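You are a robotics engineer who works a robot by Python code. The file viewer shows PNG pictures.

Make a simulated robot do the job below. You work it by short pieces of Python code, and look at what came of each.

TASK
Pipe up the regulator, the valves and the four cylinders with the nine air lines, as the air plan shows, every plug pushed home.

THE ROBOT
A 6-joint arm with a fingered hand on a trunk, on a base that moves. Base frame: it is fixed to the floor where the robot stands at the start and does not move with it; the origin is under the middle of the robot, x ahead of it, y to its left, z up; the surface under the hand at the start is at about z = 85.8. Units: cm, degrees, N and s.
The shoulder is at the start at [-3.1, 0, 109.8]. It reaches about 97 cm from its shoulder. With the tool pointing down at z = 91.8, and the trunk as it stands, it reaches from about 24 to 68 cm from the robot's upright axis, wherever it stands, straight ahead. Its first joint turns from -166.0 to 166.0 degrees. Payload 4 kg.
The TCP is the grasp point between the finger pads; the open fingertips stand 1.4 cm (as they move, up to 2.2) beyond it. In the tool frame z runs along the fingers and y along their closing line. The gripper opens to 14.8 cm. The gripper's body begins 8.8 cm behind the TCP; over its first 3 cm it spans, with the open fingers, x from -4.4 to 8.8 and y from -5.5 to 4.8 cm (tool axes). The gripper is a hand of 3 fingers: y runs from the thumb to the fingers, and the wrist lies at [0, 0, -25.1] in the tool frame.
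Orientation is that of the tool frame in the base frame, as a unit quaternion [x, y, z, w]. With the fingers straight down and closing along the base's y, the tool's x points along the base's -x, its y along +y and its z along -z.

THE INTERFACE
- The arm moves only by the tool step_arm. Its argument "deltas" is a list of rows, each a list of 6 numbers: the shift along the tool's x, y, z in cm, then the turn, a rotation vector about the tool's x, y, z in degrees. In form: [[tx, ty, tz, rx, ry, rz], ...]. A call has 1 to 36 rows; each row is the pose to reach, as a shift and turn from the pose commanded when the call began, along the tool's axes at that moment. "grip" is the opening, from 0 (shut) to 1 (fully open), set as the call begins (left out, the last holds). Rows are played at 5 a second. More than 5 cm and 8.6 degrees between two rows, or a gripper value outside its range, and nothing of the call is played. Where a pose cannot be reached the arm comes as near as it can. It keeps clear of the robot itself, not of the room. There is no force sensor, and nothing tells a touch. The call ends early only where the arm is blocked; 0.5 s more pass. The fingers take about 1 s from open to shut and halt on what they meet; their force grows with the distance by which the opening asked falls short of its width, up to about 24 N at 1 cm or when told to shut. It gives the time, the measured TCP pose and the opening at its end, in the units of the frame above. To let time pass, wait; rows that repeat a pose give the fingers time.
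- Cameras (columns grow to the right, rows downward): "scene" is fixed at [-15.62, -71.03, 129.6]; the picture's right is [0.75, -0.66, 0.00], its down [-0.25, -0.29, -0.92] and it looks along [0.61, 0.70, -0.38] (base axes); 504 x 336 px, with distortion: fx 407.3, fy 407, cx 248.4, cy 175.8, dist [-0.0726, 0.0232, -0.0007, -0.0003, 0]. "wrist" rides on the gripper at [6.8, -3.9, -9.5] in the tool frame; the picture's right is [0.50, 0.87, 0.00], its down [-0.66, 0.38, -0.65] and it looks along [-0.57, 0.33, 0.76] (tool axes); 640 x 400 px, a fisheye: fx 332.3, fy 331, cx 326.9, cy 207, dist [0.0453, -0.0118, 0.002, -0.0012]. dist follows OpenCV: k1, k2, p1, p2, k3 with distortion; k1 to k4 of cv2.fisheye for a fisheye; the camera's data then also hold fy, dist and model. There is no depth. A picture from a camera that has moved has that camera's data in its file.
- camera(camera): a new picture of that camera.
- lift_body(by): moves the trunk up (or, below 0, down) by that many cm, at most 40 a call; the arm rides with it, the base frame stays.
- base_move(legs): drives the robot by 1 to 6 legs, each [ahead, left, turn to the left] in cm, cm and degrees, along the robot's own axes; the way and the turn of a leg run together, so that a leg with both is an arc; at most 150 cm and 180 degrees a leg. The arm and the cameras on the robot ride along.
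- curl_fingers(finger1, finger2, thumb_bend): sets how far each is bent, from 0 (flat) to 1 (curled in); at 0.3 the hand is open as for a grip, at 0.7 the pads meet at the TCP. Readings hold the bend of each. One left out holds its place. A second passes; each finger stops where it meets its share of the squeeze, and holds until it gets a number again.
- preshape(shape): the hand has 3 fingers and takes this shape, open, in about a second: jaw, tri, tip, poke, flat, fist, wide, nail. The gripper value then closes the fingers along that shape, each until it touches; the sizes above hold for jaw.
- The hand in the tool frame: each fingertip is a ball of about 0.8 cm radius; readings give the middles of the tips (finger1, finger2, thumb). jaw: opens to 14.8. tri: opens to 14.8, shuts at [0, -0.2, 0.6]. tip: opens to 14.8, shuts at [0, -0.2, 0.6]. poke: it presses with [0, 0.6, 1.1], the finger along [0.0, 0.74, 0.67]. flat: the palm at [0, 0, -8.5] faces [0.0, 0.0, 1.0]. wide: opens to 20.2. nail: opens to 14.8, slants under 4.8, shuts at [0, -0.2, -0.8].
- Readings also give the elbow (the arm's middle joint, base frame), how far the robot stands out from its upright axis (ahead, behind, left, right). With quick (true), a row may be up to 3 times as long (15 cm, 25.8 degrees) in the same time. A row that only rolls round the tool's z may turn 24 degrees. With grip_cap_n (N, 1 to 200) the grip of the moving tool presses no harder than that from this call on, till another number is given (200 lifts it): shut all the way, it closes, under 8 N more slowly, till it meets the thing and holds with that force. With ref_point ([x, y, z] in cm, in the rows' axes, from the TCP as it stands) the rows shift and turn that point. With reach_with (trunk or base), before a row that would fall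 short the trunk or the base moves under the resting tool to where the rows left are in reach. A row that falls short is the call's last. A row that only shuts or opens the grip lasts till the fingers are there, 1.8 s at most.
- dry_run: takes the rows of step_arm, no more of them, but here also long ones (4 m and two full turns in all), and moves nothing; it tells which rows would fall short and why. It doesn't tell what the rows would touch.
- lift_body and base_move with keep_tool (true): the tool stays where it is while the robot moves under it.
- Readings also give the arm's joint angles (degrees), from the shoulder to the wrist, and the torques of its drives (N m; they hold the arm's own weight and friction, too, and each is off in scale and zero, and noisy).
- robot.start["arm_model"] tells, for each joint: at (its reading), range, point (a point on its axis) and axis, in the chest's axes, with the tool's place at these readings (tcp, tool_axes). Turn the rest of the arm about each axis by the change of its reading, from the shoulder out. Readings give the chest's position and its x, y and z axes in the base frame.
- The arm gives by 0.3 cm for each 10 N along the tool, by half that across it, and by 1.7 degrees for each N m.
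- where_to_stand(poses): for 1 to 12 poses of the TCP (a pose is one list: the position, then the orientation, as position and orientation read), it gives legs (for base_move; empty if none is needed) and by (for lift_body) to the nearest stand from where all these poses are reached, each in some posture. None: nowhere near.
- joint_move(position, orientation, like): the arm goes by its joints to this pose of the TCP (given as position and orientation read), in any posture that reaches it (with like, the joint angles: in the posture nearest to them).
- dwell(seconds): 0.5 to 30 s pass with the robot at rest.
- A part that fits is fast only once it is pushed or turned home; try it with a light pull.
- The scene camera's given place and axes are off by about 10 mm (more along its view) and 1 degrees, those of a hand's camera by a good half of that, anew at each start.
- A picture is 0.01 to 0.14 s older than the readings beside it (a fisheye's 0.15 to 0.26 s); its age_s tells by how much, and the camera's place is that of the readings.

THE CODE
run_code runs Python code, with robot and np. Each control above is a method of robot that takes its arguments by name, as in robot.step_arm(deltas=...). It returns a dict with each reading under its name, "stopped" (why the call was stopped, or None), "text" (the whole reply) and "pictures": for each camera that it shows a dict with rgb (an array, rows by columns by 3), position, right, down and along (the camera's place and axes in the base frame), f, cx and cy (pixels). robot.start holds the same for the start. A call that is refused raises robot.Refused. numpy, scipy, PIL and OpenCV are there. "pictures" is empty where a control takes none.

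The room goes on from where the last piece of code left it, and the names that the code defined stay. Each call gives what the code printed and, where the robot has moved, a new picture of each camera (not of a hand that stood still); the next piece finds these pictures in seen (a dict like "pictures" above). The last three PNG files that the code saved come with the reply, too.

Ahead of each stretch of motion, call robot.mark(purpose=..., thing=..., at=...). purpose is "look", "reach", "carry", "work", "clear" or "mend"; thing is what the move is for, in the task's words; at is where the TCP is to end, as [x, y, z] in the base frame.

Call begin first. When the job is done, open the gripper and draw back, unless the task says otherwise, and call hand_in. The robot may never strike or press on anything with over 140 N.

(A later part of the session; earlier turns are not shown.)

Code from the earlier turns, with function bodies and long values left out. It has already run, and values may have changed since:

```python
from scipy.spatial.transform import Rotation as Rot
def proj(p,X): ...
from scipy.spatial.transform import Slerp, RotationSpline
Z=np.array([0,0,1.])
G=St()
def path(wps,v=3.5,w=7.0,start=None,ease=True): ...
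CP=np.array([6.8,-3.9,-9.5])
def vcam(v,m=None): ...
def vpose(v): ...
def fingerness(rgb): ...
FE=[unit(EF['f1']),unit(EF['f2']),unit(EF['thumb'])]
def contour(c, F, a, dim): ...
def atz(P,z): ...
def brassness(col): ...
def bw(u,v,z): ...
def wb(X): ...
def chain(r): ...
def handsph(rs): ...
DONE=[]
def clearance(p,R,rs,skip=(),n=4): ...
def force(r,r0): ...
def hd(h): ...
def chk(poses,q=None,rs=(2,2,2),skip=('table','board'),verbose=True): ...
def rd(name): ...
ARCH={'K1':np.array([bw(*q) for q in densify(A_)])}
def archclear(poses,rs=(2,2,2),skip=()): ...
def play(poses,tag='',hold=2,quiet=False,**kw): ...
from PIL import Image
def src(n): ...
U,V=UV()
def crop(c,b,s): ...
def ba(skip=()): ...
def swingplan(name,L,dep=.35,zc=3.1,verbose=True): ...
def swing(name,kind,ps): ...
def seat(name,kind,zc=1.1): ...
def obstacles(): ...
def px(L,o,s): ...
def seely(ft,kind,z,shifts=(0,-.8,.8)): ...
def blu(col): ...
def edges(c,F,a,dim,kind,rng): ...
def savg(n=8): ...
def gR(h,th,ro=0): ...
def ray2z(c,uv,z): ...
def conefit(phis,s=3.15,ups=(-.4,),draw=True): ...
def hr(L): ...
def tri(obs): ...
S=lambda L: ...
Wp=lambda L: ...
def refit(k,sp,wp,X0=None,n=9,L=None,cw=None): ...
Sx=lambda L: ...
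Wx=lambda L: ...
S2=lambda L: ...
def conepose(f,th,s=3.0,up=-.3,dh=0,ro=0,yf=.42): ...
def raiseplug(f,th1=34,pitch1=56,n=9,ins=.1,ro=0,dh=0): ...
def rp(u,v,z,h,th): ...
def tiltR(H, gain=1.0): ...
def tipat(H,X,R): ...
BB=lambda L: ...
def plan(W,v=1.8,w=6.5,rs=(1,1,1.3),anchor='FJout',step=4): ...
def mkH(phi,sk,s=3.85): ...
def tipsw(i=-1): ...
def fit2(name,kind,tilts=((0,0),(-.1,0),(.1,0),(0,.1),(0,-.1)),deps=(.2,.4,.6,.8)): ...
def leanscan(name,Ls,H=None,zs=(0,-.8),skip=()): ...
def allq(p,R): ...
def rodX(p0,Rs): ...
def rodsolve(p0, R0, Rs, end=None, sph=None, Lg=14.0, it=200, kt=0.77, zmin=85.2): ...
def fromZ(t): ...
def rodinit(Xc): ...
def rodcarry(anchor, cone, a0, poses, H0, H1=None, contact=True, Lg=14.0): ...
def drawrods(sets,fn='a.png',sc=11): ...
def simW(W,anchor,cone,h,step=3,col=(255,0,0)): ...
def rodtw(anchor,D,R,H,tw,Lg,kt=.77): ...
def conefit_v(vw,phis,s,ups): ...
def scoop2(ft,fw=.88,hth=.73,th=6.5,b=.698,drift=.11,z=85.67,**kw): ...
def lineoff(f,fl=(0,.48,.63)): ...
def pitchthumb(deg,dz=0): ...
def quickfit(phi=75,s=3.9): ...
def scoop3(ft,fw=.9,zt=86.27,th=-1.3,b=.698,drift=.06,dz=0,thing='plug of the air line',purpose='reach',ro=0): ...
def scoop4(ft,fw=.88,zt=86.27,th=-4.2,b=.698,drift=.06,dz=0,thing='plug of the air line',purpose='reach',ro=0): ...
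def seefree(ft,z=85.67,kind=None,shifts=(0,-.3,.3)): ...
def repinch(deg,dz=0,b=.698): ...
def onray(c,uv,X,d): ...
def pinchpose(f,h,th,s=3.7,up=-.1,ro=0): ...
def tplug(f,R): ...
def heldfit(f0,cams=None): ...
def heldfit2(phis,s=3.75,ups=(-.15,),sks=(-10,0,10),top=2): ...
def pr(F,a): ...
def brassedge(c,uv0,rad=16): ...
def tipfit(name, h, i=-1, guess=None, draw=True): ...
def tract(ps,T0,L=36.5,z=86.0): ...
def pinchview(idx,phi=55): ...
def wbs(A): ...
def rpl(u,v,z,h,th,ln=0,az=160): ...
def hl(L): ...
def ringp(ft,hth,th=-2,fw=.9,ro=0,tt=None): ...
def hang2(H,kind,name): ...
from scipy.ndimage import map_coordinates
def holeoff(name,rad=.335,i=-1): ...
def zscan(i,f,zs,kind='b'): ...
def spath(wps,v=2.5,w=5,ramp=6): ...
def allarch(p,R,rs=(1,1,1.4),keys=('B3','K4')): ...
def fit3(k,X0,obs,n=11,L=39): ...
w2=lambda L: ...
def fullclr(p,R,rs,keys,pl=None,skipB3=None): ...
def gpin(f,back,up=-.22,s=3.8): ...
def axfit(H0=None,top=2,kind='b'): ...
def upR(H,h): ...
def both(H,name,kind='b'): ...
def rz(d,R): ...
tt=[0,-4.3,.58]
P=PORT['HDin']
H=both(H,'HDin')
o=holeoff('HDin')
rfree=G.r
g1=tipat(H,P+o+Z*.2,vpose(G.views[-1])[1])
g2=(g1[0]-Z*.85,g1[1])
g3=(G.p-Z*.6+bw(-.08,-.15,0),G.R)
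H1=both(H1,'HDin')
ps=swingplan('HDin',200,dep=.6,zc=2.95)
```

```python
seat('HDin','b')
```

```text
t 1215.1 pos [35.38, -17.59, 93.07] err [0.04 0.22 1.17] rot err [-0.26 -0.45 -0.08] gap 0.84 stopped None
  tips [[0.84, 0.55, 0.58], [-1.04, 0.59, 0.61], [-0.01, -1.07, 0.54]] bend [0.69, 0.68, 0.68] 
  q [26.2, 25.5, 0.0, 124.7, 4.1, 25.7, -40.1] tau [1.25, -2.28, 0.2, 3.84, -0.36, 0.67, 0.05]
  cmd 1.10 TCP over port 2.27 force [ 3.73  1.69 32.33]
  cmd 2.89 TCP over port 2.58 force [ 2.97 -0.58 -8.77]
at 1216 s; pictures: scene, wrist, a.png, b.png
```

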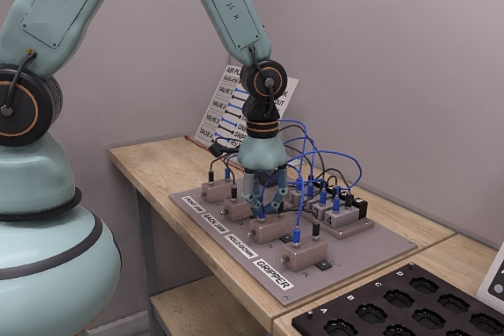

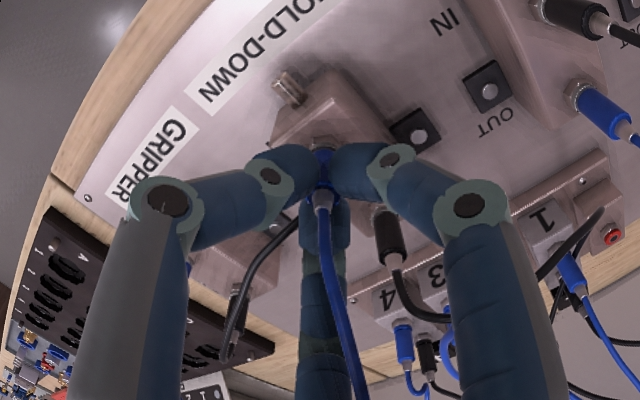

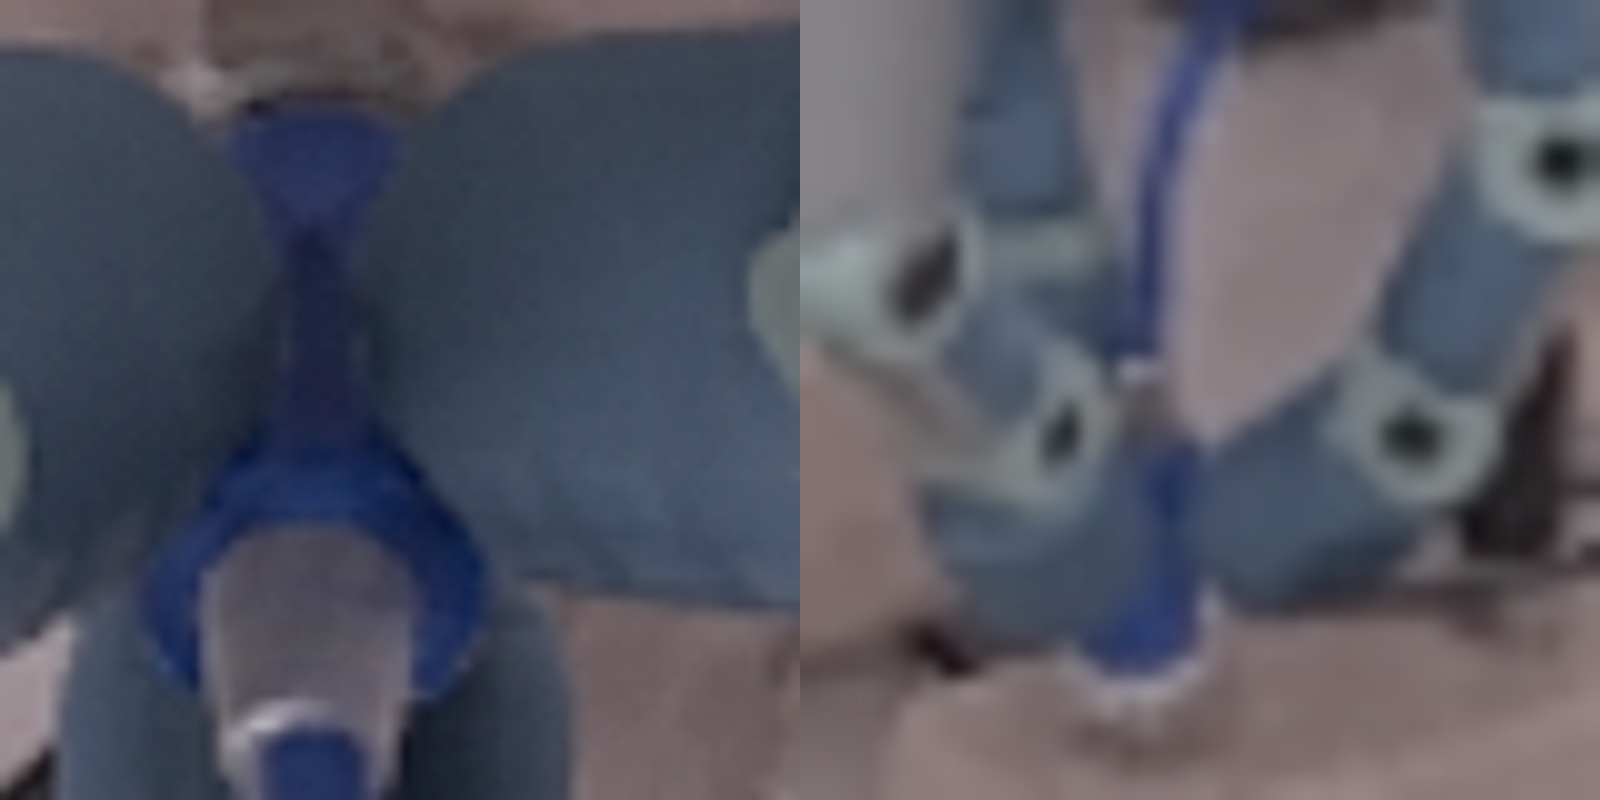

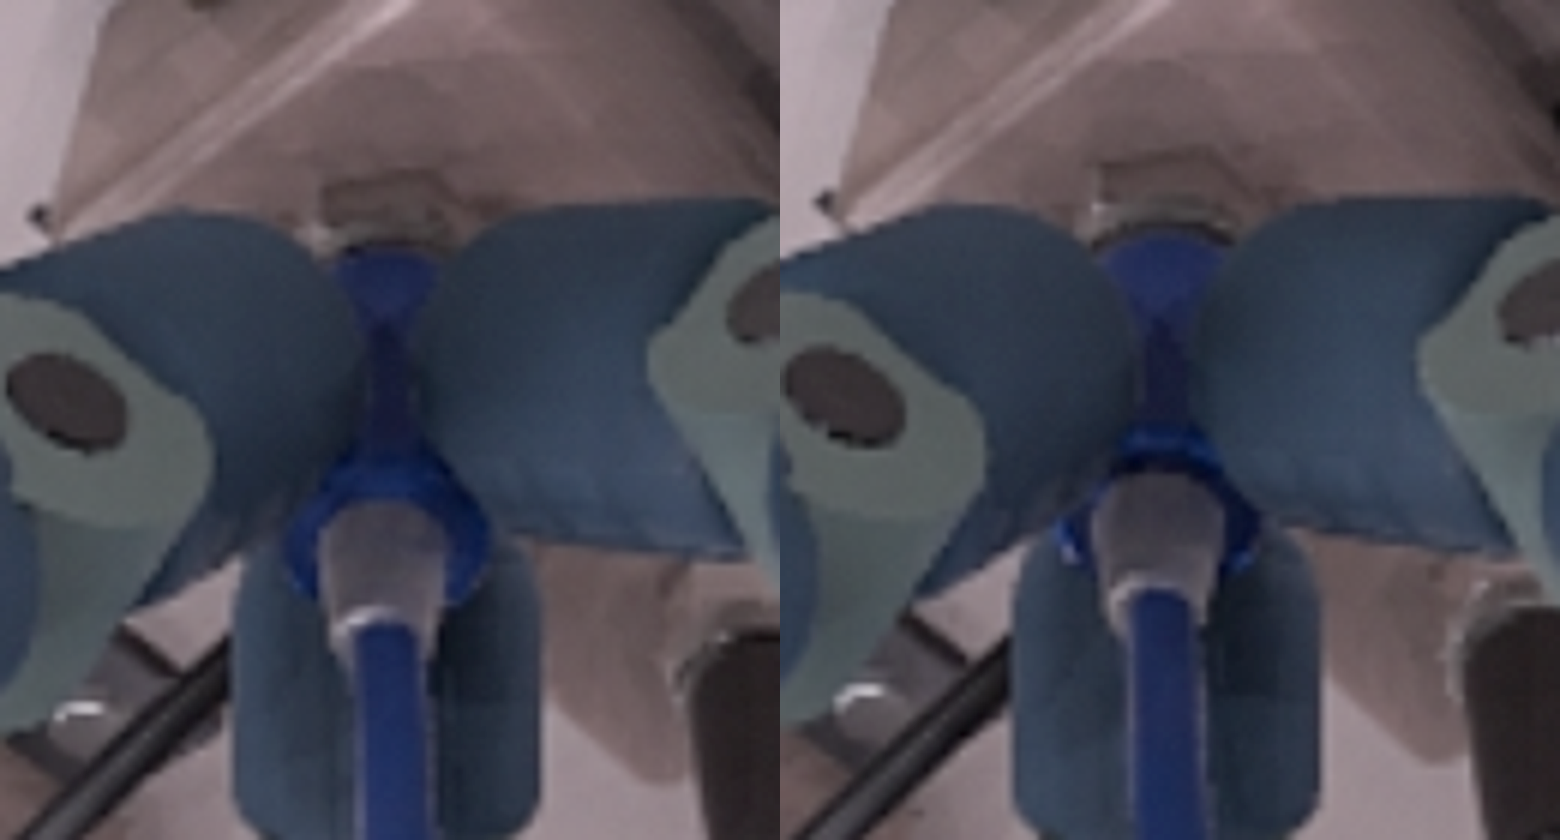

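```python
DONE.append('HDin'); D0=list(DONE)
cs=savg(16); Image.fromarray(crop(cs,(200,115,380,260),8)).save('a.png')
Image.fromarray(G.views[-1]['w']['rgb']).resize((1280,800),Image.LANCZOS).save('b.png')
```

```text
at 1216 s; pictures: a.png, b.png
```

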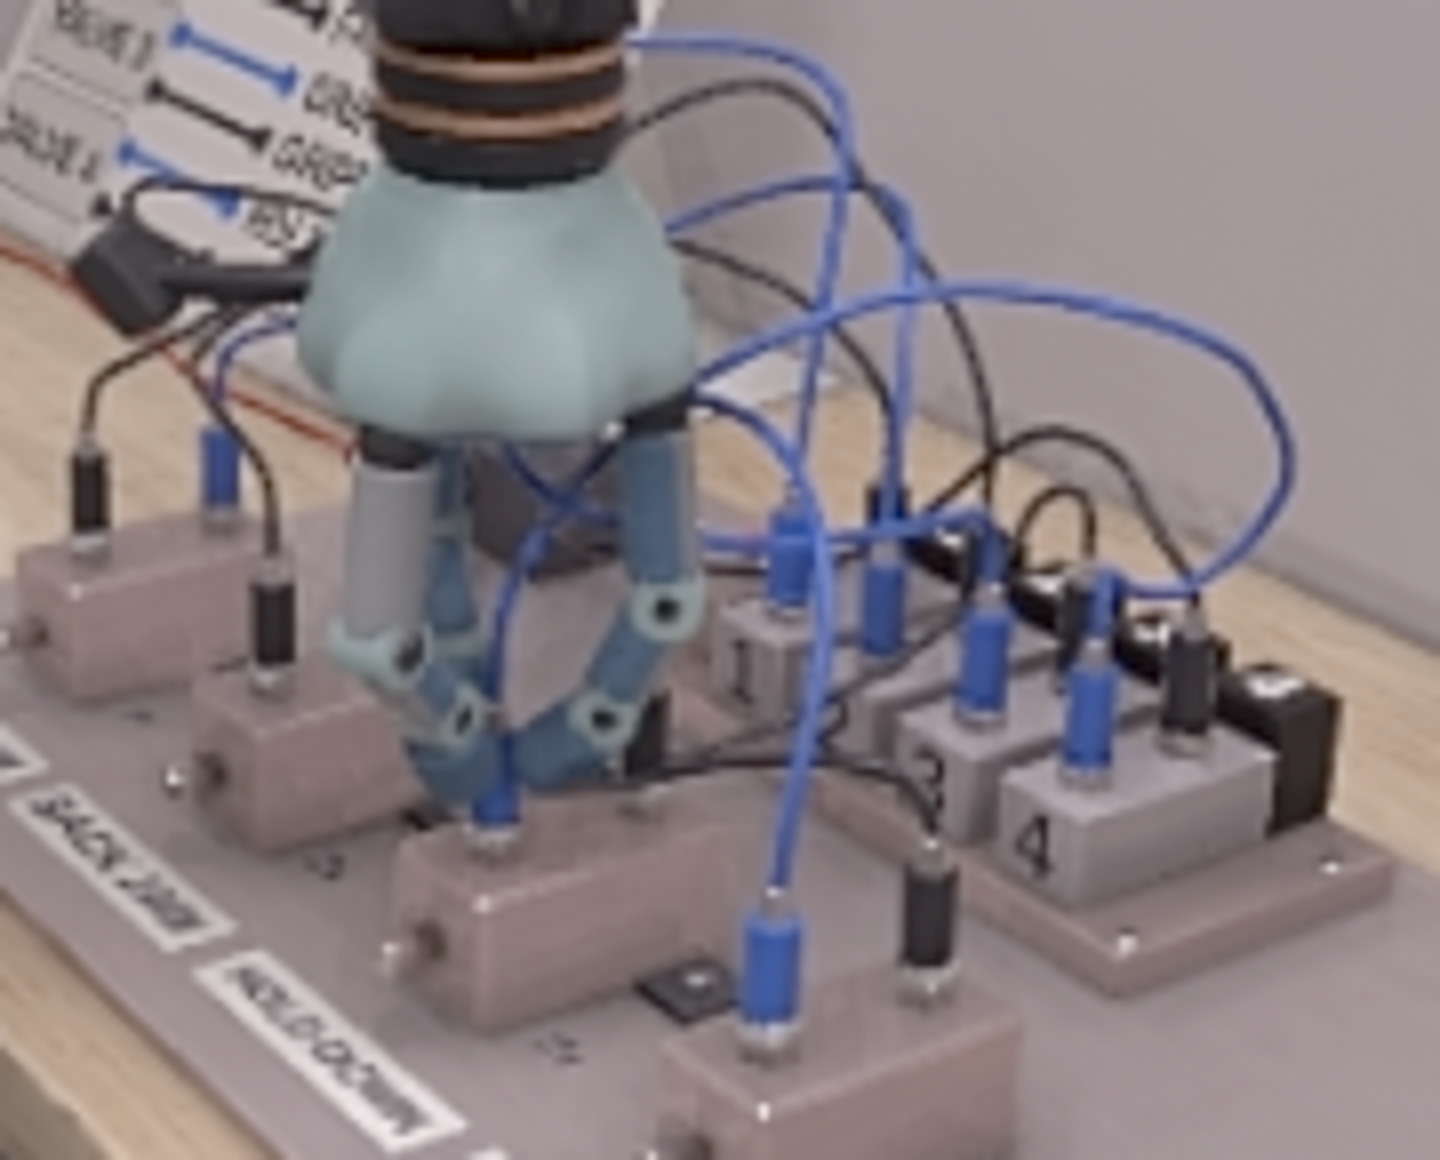

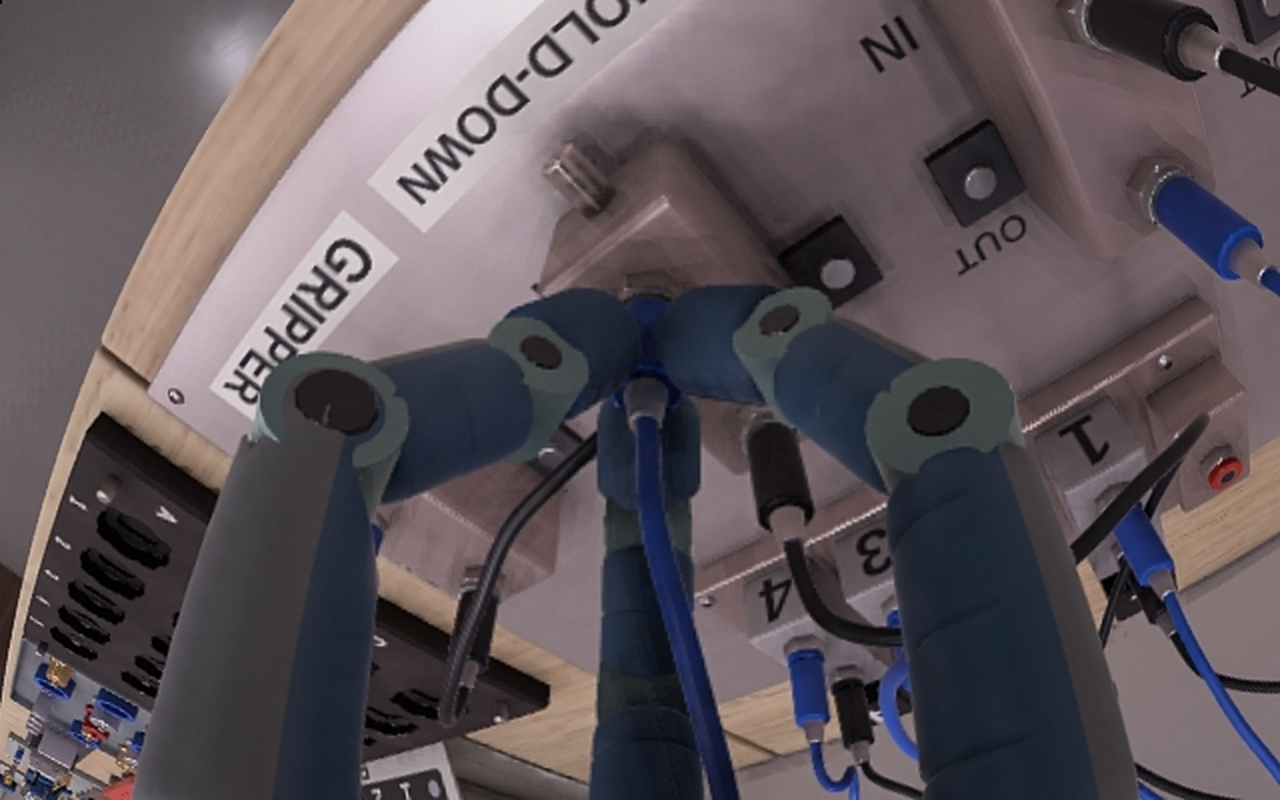

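```python
for o_ in obstacles():
    if o_[0][:2] not in ('P_','c_'): print(o_[0],np.round(o_[1],1),np.round(o_[2],1))
for k in ('K1','K2','B1','B2'): print(k,[tuple(np.round(wb(x),0).astype(int).tolist()) for x in ARCH[k][np.linspace(0,len(ARCH[k])-1,13).astype(int)]])
fr=dict(F=bw(55.03,20.92,85.66),a=hd(270))
for ro in (-15,-10,-5,0,5,10,15):
    p,R=ringp(fr,.6,th=-1.6,fw=1.02,ro=ro,tt=tt)
    print(ro,wb(p),'cam',wb(p+R.apply(CP)),clearance(p,R,(1.6,1.6,4.3),skip=('table',),n=4))
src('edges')
```

```text
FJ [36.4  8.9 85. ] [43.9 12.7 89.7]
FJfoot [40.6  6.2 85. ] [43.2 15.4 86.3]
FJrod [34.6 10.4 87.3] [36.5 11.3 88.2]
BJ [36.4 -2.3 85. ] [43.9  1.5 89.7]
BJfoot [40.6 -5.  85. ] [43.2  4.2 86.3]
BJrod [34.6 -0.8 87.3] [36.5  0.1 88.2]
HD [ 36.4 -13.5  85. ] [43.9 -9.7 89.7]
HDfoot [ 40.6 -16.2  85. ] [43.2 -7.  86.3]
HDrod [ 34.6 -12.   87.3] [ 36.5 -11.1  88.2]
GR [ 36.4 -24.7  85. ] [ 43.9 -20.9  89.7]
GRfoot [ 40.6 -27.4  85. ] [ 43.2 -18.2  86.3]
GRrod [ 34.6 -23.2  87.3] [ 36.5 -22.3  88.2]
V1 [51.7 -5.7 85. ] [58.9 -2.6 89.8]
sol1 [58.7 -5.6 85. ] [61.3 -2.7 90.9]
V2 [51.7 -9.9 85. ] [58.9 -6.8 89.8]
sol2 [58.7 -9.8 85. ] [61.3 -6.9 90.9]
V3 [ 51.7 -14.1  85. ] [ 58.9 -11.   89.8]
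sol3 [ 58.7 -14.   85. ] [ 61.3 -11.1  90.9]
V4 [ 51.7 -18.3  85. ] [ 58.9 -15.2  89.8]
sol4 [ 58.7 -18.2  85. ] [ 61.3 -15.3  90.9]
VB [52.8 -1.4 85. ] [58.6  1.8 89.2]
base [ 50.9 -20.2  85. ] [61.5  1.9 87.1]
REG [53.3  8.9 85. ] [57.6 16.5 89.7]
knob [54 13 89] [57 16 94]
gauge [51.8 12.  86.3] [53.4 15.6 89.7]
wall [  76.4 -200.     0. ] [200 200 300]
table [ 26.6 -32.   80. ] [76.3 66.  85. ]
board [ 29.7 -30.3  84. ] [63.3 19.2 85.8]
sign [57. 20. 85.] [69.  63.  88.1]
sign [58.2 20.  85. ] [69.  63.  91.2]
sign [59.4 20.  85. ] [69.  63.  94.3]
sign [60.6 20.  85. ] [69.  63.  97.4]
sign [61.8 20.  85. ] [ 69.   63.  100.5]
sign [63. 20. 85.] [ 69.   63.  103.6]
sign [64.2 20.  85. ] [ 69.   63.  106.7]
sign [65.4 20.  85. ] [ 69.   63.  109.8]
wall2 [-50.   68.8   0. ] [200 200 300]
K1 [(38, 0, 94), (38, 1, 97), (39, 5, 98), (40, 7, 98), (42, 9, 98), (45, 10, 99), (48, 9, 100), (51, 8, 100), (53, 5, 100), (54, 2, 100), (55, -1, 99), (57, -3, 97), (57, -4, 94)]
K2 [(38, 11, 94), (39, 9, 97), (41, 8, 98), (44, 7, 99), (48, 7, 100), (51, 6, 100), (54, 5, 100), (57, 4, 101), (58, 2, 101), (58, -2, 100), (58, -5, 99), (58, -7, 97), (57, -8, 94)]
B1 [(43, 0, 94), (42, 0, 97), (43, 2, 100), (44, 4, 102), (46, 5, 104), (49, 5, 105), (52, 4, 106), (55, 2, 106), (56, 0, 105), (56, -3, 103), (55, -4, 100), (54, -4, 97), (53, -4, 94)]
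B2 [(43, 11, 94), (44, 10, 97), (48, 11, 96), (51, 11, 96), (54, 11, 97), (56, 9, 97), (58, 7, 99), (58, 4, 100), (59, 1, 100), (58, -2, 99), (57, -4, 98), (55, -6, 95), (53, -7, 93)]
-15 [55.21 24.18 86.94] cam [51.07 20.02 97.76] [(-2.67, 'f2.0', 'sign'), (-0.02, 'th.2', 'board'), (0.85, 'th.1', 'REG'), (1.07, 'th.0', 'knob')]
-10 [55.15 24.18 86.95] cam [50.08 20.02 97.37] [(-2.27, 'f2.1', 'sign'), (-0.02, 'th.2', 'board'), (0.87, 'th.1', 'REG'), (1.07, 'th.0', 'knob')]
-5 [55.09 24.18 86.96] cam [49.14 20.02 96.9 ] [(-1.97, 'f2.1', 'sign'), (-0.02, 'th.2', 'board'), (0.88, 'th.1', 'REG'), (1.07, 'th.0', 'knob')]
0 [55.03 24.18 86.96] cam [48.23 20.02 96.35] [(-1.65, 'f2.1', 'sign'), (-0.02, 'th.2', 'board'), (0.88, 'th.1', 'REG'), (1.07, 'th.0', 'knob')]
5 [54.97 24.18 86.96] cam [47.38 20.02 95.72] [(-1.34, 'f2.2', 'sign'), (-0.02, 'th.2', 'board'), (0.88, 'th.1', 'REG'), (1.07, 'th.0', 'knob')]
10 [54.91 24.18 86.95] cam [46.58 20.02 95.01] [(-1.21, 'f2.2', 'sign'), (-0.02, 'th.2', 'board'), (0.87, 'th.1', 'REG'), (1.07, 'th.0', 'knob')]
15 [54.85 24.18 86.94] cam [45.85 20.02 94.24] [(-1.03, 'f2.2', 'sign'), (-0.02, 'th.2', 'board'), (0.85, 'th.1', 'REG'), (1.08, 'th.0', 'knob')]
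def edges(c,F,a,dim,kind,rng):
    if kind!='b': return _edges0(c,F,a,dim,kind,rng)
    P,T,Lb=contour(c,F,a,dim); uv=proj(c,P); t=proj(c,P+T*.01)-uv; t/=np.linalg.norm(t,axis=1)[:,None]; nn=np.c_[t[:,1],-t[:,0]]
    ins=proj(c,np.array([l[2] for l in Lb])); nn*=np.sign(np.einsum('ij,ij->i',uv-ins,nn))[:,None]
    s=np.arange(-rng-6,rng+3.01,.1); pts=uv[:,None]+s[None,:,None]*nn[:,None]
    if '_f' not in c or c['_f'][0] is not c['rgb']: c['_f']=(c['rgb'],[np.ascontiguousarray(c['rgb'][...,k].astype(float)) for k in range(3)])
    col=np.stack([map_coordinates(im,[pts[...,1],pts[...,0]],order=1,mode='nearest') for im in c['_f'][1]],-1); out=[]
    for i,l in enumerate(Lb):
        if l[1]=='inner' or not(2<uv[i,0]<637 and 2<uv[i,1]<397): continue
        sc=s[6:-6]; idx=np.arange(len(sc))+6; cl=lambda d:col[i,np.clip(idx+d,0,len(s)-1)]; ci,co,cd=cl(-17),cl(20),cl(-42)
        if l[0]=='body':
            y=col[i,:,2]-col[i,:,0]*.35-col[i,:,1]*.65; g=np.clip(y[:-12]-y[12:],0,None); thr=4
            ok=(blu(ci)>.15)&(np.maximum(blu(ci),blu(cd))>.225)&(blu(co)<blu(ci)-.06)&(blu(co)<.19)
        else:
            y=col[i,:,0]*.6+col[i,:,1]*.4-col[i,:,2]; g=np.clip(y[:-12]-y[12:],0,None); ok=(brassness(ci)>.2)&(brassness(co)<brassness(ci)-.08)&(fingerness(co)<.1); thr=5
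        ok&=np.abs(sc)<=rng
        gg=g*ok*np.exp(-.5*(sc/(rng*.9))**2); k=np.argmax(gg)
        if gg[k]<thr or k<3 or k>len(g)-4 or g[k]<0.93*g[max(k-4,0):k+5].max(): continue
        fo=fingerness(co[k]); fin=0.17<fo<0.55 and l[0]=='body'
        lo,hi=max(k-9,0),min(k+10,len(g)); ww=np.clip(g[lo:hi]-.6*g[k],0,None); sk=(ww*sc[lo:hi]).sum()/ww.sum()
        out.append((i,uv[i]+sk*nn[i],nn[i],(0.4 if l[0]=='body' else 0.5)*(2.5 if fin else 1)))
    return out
at 1216 s; pictures: none, as the robot has not moved
```

```python
p0=G.p.copy(); R0=G.R; pa=atz(p0,p0[2]-.25)
wp=[(atz(p0,96.2)+hd(200)*.2,R0),(atz(p0,99)+hd(200)*2.0,R0),(atz(p0,104.5)+hd(200)*4.6,R0)]
ps=[(pa,R0)]*3+path(wp,v=1.3,w=6,start=(pa,R0)); chk(ps)
robot.mark(purpose='clear',thing='air line at hold-down IN',at=ps[-1][0].tolist())
play(ps,tag='left HDin',grip=.17,hold=1); print(force(G.r,rfree))
cs=savg(16); Image.fromarray(crop(cs,(180,100,400,260),6)).save('a.png')
Image.fromarray(G.views[-1]['w']['rgb']).resize((1280,800),Image.LANCZOS).save('b.png')
```

```text
rows 14 end q [ 31.   7.   0. 127.   3.  42. -44.] min margin [133.  91.  99.  20. 160.  73. 128.] min q6 27 max step 2 err 0.02 clear ((0.32, 'f2.2', 'P_HDin'), 0)
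t 1219.5 pos [30.67, -18.39, 104.41] err [-0.14  0.26 -0.09] rot err [-0.06 -0.02 -0.08] gap 2.7 stopped None
  tips [[1.8, 1.1, 0.59], [-1.87, 0.96, 0.68], [0.09, -2.1, 0.6]] bend [0.63, 0.63, 0.62] 
  q [31.2, 7.0, 0.0, 127.5, 3.2, 42.0, -43.8] tau [0.32, -10.52, 0.15, -5.68, -0.11, 0.05, 0.09]
[-0.35  0.35  3.71]
at 1220 s; pictures: scene, wrist, a.png, b.png
```

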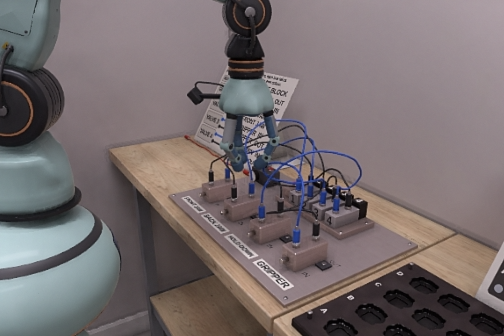

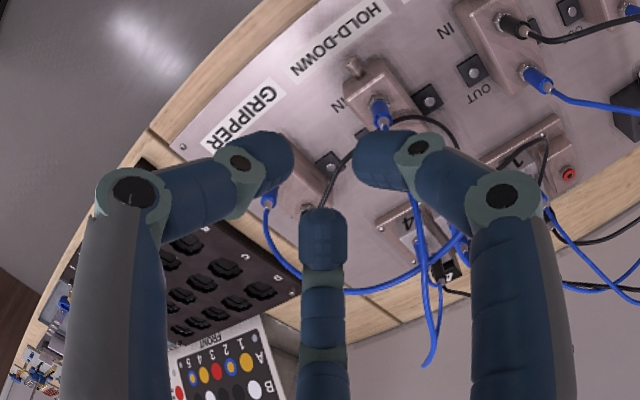

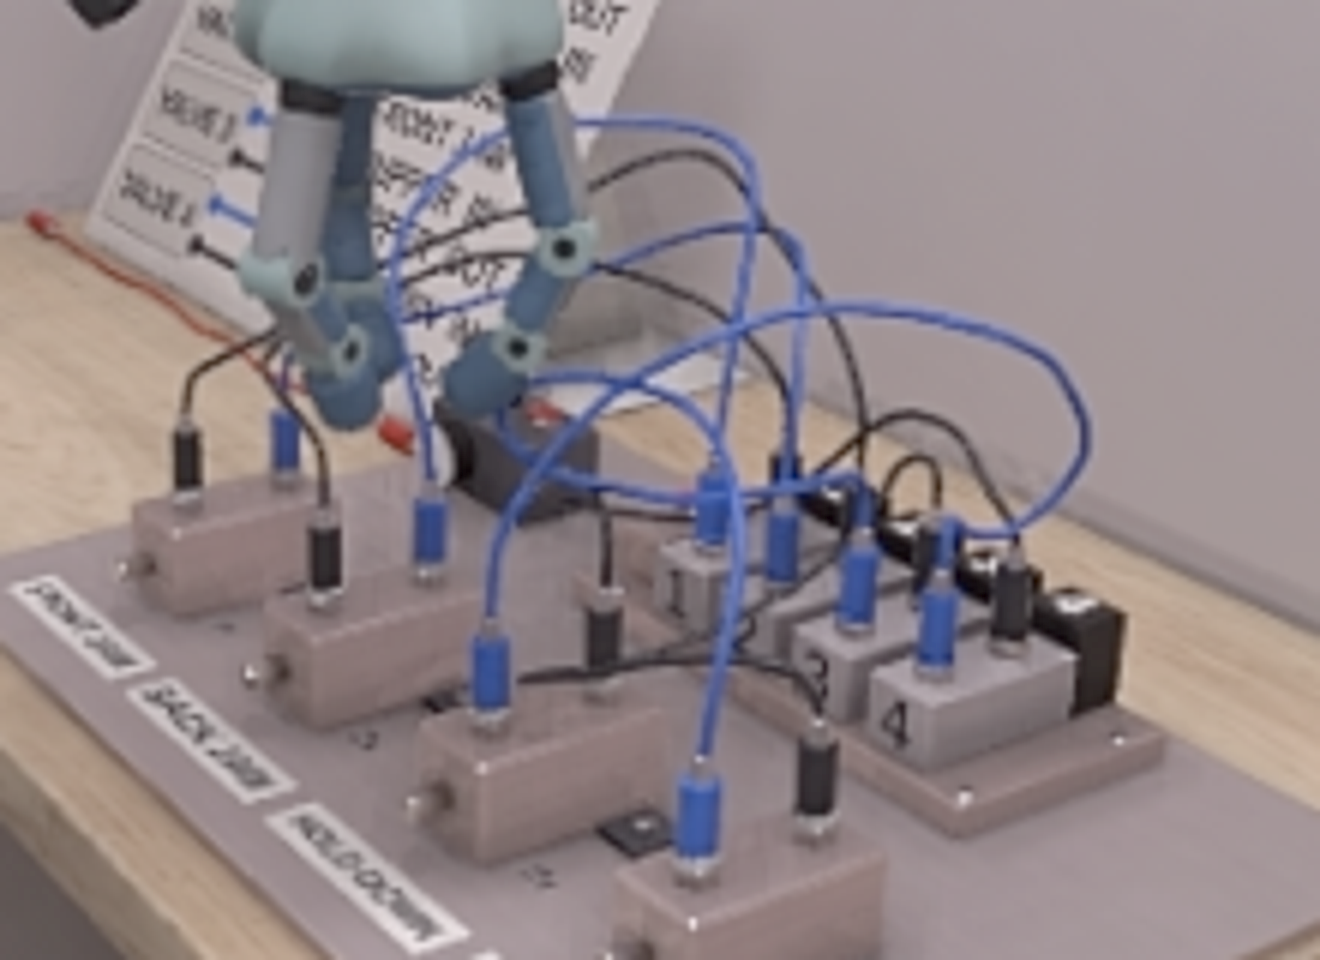

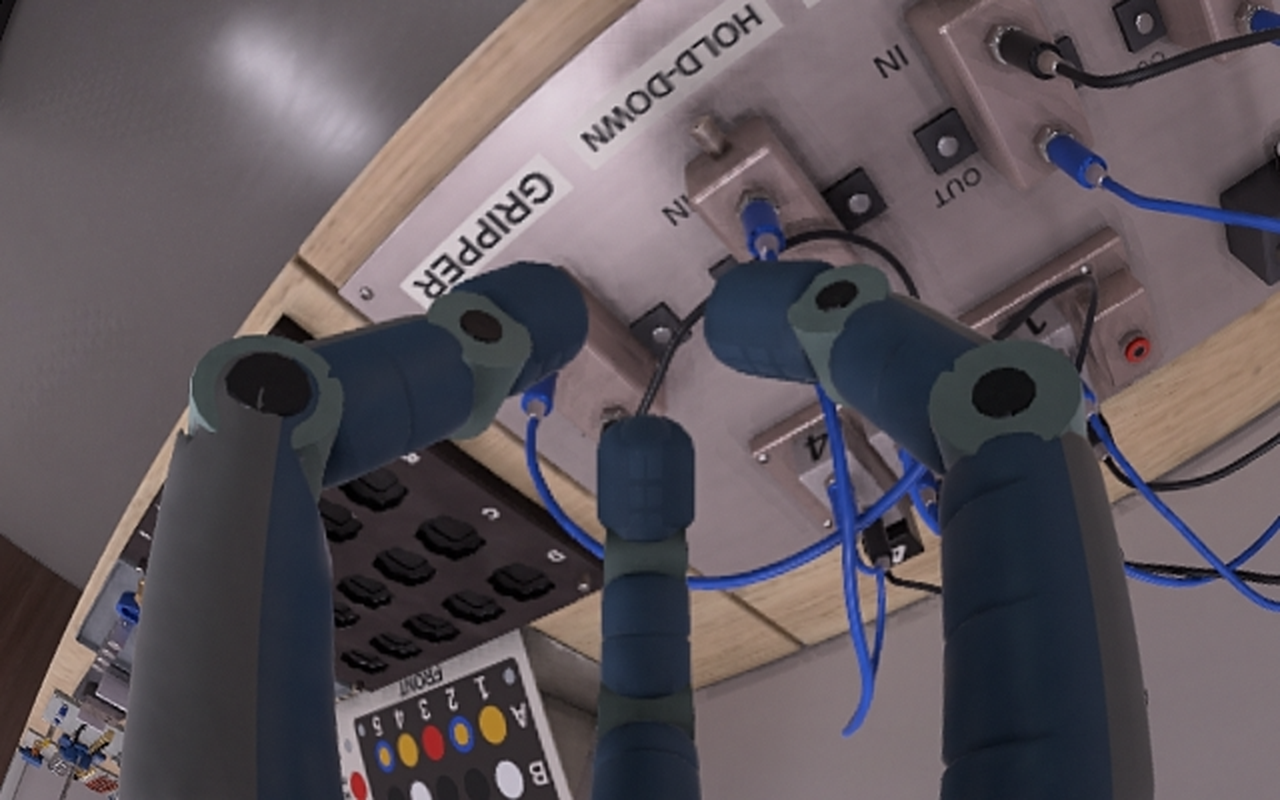

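```python
RE=gR(270,0,12); sl=Slerp([0,1],Rot.concatenate([G.R,RE]))
wp=[(bw(33.5,-8,109),sl(.1)),(bw(37,7,111),sl(.45)),(bw(45,21,106.5),sl(.85)),(bw(50.5,24.5,97),RE)]
ps=path(wp,v=3.5,w=7); chk(ps); print(archclear(ps,skip=('B3','B4'))[:3])
robot.mark(purpose='reach',thing='near plug of the red air line',at=ps[-1][0].tolist())
play(ps,tag='red look',hold=2,grip=.17); 
cs=savg(16); Image.fromarray(crop(cs,(170,100,370,250),7)).save('a.png')
Image.fromarray(G.views[-1]['w']['rgb']).resize((1600,1000),Image.LANCZOS).save('b.png')
```

```text
rows 16 end q [-19.  33.   0.  99. -13.  33. -52.] min margin [134.  81.  99.  19. 151.  66. 120.] min q6 33 max step 6 err 0.00 clear ((6.19, 'th.1', 'knob'), 15)
[(8.2, 'th.0', 'B2', 15), (9.0, 'f2.2', 'B1', 6), (9.0, 'th.0', 'K1', 14)]
t 1223.2 pos [53.94, 15.96, 96.98] err [ 0.07  0.18 -0.02] rot err [ 0.11  0.12 -0.13] gap 2.7 stopped None
  tips [[1.8, 1.1, 0.59], [-1.87, 0.96, 0.68], [0.09, -2.1, 0.6]] bend [0.63, 0.63, 0.62] 
  q [-18.9, 33.5, 0.0, 99.0, -12.7, 33.7, -51.7] tau [-0.18, -20.4, -0.19, -5.58, -0.19, -0.3, 0.05]
at 1223 s; pictures: scene, wrist, a.png, b.png
```

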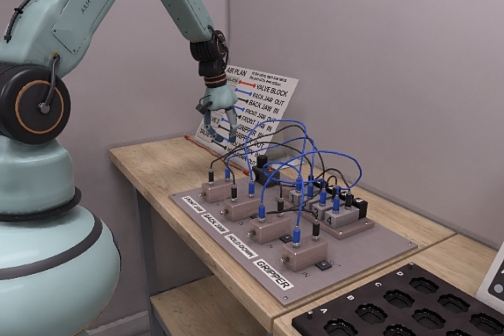

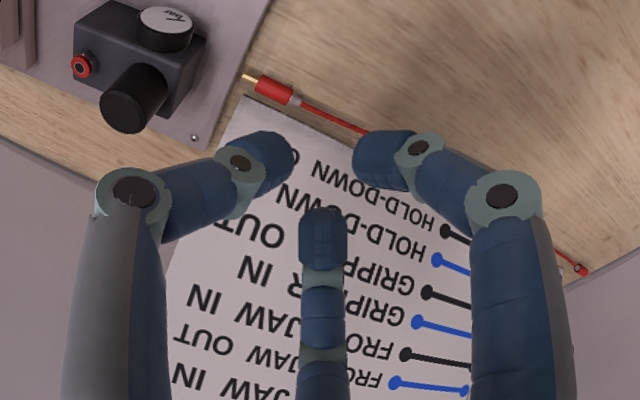

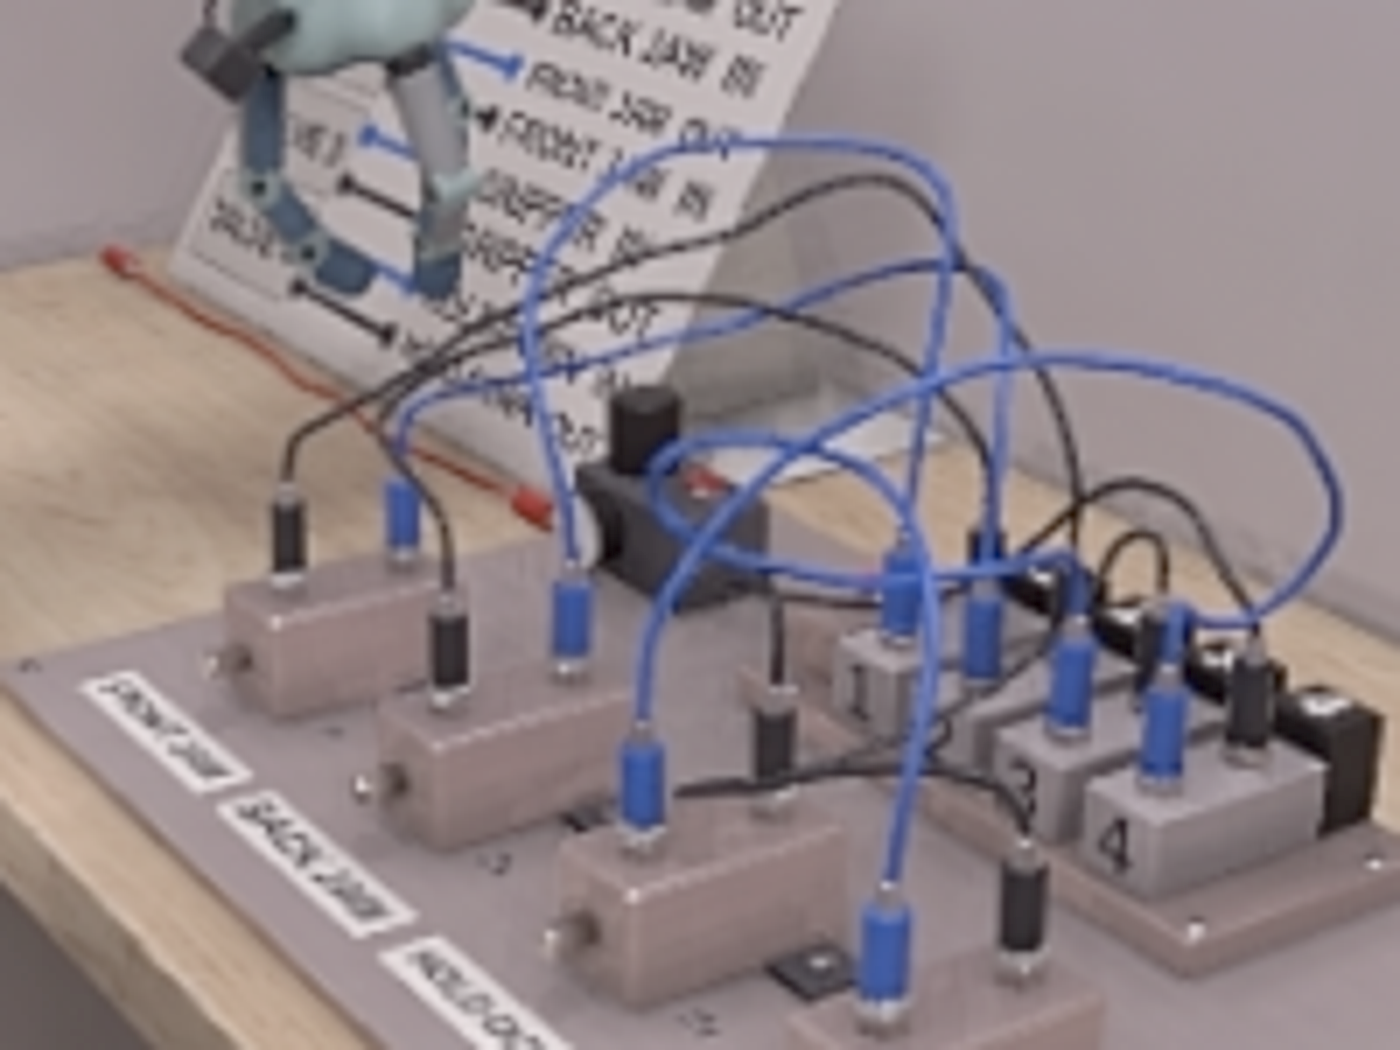

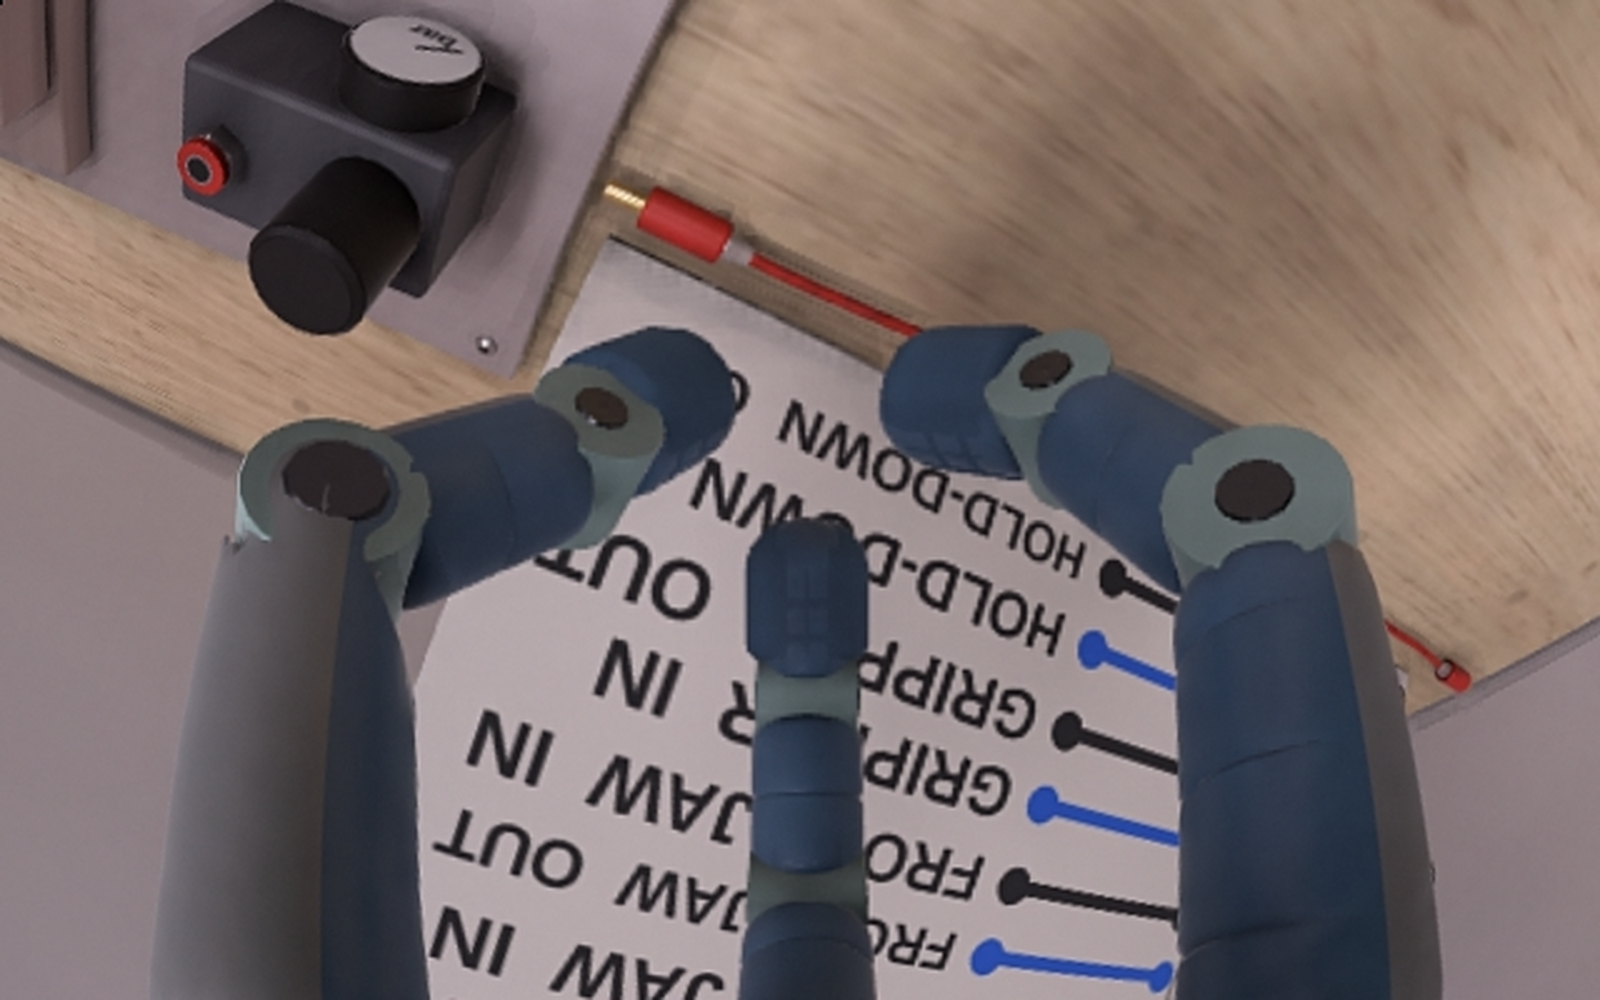

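```python
_edgesb=edges
def redn(c): return (c[...,0]-c[...,1])/(c[...,0]+c[...,1]+10)
def edges(c,F,a,dim,kind,rng):
    if kind!='r': return _edgesb(c,F,a,dim,kind,rng)
    P,T,Lb=contour(c,F,a,dim); uv=proj(c,P); t=proj(c,P+T*.01)-uv; t/=np.linalg.norm(t,axis=1)[:,None]; nn=np.c_[t[:,1],-t[:,0]]
    ins=proj(c,np.array([l[2] for l in Lb])); nn*=np.sign(np.einsum('ij,ij->i',uv-ins,nn))[:,None]
    s=np.arange(-rng-6,rng+3.01,.1); pts=uv[:,None]+s[None,:,None]*nn[:,None]
    if '_f' not in c or c['_f'][0] is not c['rgb']: c['_f']=(c['rgb'],[np.ascontiguousarray(c['rgb'][...,k].astype(float)) for k in range(3)])
    col=np.stack([map_coordinates(im,[pts[...,1],pts[...,0]],order=1,mode='nearest') for im in c['_f'][1]],-1); out=[]
    for i,l in enumerate(Lb):
        if l[1]=='inner' or not(2<uv[i,0]<637 and 2<uv[i,1]<397): continue
        sc=s[6:-6]; idx=np.arange(len(sc))+6; cl=lambda d:col[i,np.clip(idx+d,0,len(s)-1)]; ci,co,cd=cl(-17),cl(20),cl(-42)
        if l[0]=='body':
            y=col[i,:,0]-col[i,:,1]; g=np.clip(y[:-12]-y[12:],0,None); thr=6
            ok=(redn(ci)>.22)&(np.maximum(redn(ci),redn(cd))>.3)&(redn(co)<redn(ci)-.1)&(redn(co)<.27)
        else:
            y=col[i,:,0]*.6+col[i,:,1]*.4-col[i,:,2]; g=np.clip(y[:-12]-y[12:],0,None); ok=(brassness(ci)>.2)&(brassness(co)<brassness(ci)-.08)&(fingerness(co)<.1)&(redn(ci)<.22); thr=5
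        ok&=np.abs(sc)<=rng
        gg=g*ok*np.exp(-.5*(sc/(rng*.9))**2); k=np.argmax(gg)
        if gg[k]<thr or k<3 or k>len(g)-4 or g[k]<0.93*g[max(k-4,0):k+5].max(): continue
        fo=fingerness(co[k]); fin=0.17<fo<0.55 and l[0]=='body'
        lo,hi=max(k-9,0),min(k+10,len(g)); ww=np.clip(g[lo:hi]-.6*g[k],0,None); sk=(ww*sc[lo:hi]).sum()/ww.sum()
        out.append((i,uv[i]+sk*nn[i],nn[i],(0.4 if l[0]=='body' else 0.5)*(2.5 if fin else 1)))
    return out
KIND='r'; ba(); vw=G.views[-1]; c=vcam(vw); iL=len(G.views)-1
fr=seely(dict(F=bw(55.03,20.92,85.66),a=hd(270)),'r',85.66,(0,-.4,.4)); zscan(-1,fr,(85.4,85.66,85.9),'r')
for q in [(611,237),(750,301),(880,365)]: print('sign foot',wb(ray2z(c,np.array(q)/2.5-.3,85.0)))
for q in [(750,260),(830,295),(915,331),(1390,628),(1435,660)]: print('tube',wb(ray2z(c,np.array(q)/2.5-.3,85.3)))
print('far plug',wb(ray2z(c,np.array([1455,677])/2.5-.3,85.66)))
# side edge of the sign, on the plane v = const
E0=ray2z(c,np.array([611,237])/2.5-.3,85.0)
for q in [(560,350),(450,590),(415,690)]:
    d=ray2z(c,np.array(q)/2.5-.3,85.0)-c['position']; X=c['position']+d*((E0-c['position'])@V)/(d@V); print('side edge',wb(X))
```

```text
lying [55.2  20.93 85.65] heading -90.4 phi 90.1 skew 0.3 | along -4.83 up 11.45 side -2.16 n [68] rms 0.44
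85.4 [63] 0.346 [55.37 20.92 85.4 ] phi 90.1 skew 0.4 | along -4.83 up 11.73 side -2.28 n [63] rms 0.35
85.66 [68] 0.460 [55.2  20.93 85.66] phi 90.2 skew 0.5 | along -4.82 up 11.45 side -2.17 n [68] rms 0.46
85.9 [66] 0.535 [55.03 20.92 85.9 ] phi 90.2 skew 0.5 | along -4.83 up 11.18 side -2.06 n [66] rms 0.54
sign foot [57.13 20.44 85.  ]
sign foot [57.05 24.92 85.  ]
sign foot [57.   29.42 85.  ]
tube [55.53 24.21 85.3 ]
tube [55.36 26.7  85.3 ]
tube [55.07 29.42 85.3 ]
tube [55.35 57.41 85.3 ]
tube [55.41 63.   85.3 ]
far plug [55.33 65.39 85.66]
side edge [61.12 20.44 86.07]
side edge [58.88 20.44 96.24]
side edge [60.84 20.44 97.95]
at 1223 s; pictures: a.png
```

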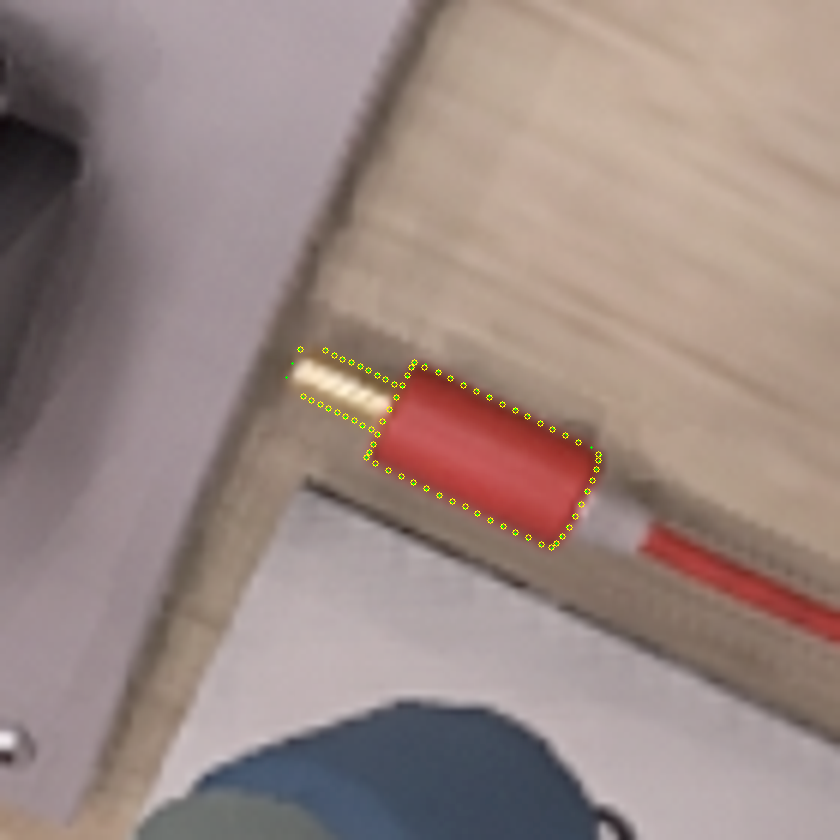

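```python
for q in [(835,0),(760,140),(665,370)]:
    d=ray2z(cs,px([q],(170,100),7)[0],85.0)-cs['position']; X=cs['position']+d*((E0-cs['position'])@V)/(d@V); print('side edge',wb(X))
def signclr(p,R,rs,sl=21.,u0=56.95):
    S,N=handsph(rs); X=wbs(p+R.apply(S[:,:3])) if False else None
    Y=p+R.apply(S[:,:3]); u=Y@U; v=Y@V; z=Y[:,2]; t=np.radians(sl)
    d=-((u-u0)*np.cos(t)-(z-85)*np.sin(t)); dv=np.maximum(20.4-v,0)
    d=np.where(dv>0,np.hypot(np.maximum(d,0),dv),d)-S[:,3]; j=d.argmin(); return round(float(d[j]),2),N[j]
print(chain(1.6),chain(1.0),chain(4.3))
for ro in (0,10,15,20,25,30,35,40):
    p,R=ringp(fr,.6,th=-1.6,fw=1.02,ro=ro,tt=tt)
    print(ro,[signclr(p,R,(r_,r_,4.3)) for r_ in (1.6,1.3,1.0)],[np.round((p+R.apply(FE[k]*r_+Z*.6))[2],2) for k in (0,1) for r_ in (1.6,1.3,1.0)])
```

```text
side edge [ 68.61  20.44 105.98]
side edge [ 65.    20.44 100.54]
side edge [60.47 20.44 91.36]
[(3.5, -9.3), (np.float64(4.614444444444445), np.float64(-3.8955555555555557)), (np.float64(3.207777777777778), np.float64(-0.8511111111111112)), (1.6, 0.6)] [(3.5, -9.3), (np.float64(4.37), np.float64(-3.84)), (np.float64(2.98), np.float64(-0.79)), (1.0, 0.6)] [(3.5, -9.3), (np.float64(5.794777562862669), np.float64(-4.2973887814313345)), (np.float64(5.297485493230174), np.float64(-1.1096711798839458)), (4.3, 0.6)]
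0 [(-1.22, 'f2.0'), (-1.04, 'f2.0'), (-1.04, 'f2.0')] [np.float64(86.37), np.float64(86.37), np.float64(86.37), np.float64(86.37), np.float64(86.37), np.float64(86.37)]
10 [(-0.56, 'f2.1'), (-0.42, 'f2.1'), (-0.42, 'f2.1')] [np.float64(86.13), np.float64(86.17), np.float64(86.21), np.float64(86.61), np.float64(86.56), np.float64(86.52)]
15 [(-0.31, 'f2.1'), (-0.19, 'f2.1'), (-0.19, 'f2.1')] [np.float64(86.01), np.float64(86.08), np.float64(86.14), np.float64(86.73), np.float64(86.66), np.float64(86.59)]
20 [(-0.05, 'f2.1'), (0.06, 'f2.1'), (0.06, 'f2.1')] [np.float64(85.89), np.float64(85.98), np.float64(86.06), np.float64(86.84), np.float64(86.75), np.float64(86.66)]
25 [(0.22, 'f2.1'), (0.31, 'f2.1'), (0.31, 'f2.1')] [np.float64(85.78), np.float64(85.88), np.float64(85.99), np.float64(86.95), np.float64(86.84), np.float64(86.72)]
30 [(0.43, 'f2.2'), (0.57, 'f2.1'), (0.57, 'f2.1')] [np.float64(85.67), np.float64(85.79), np.float64(85.92), np.float64(87.05), np.float64(86.92), np.float64(86.78)]
35 [(0.53, 'f2.2'), (0.67, 'f2.2'), (0.82, 'f2.2')] [np.float64(85.56), np.float64(85.7), np.float64(85.85), np.float64(87.15), np.float64(87.0), np.float64(86.84)]
40 [(0.64, 'f2.2'), (0.76, 'f2.2'), (0.89, 'f2.2')] [np.float64(85.46), np.float64(85.62), np.float64(85.78), np.float64(87.24), np.float64(87.07), np.float64(86.9)]
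at 1223 s; pictures: none, as the robot has not moved
```

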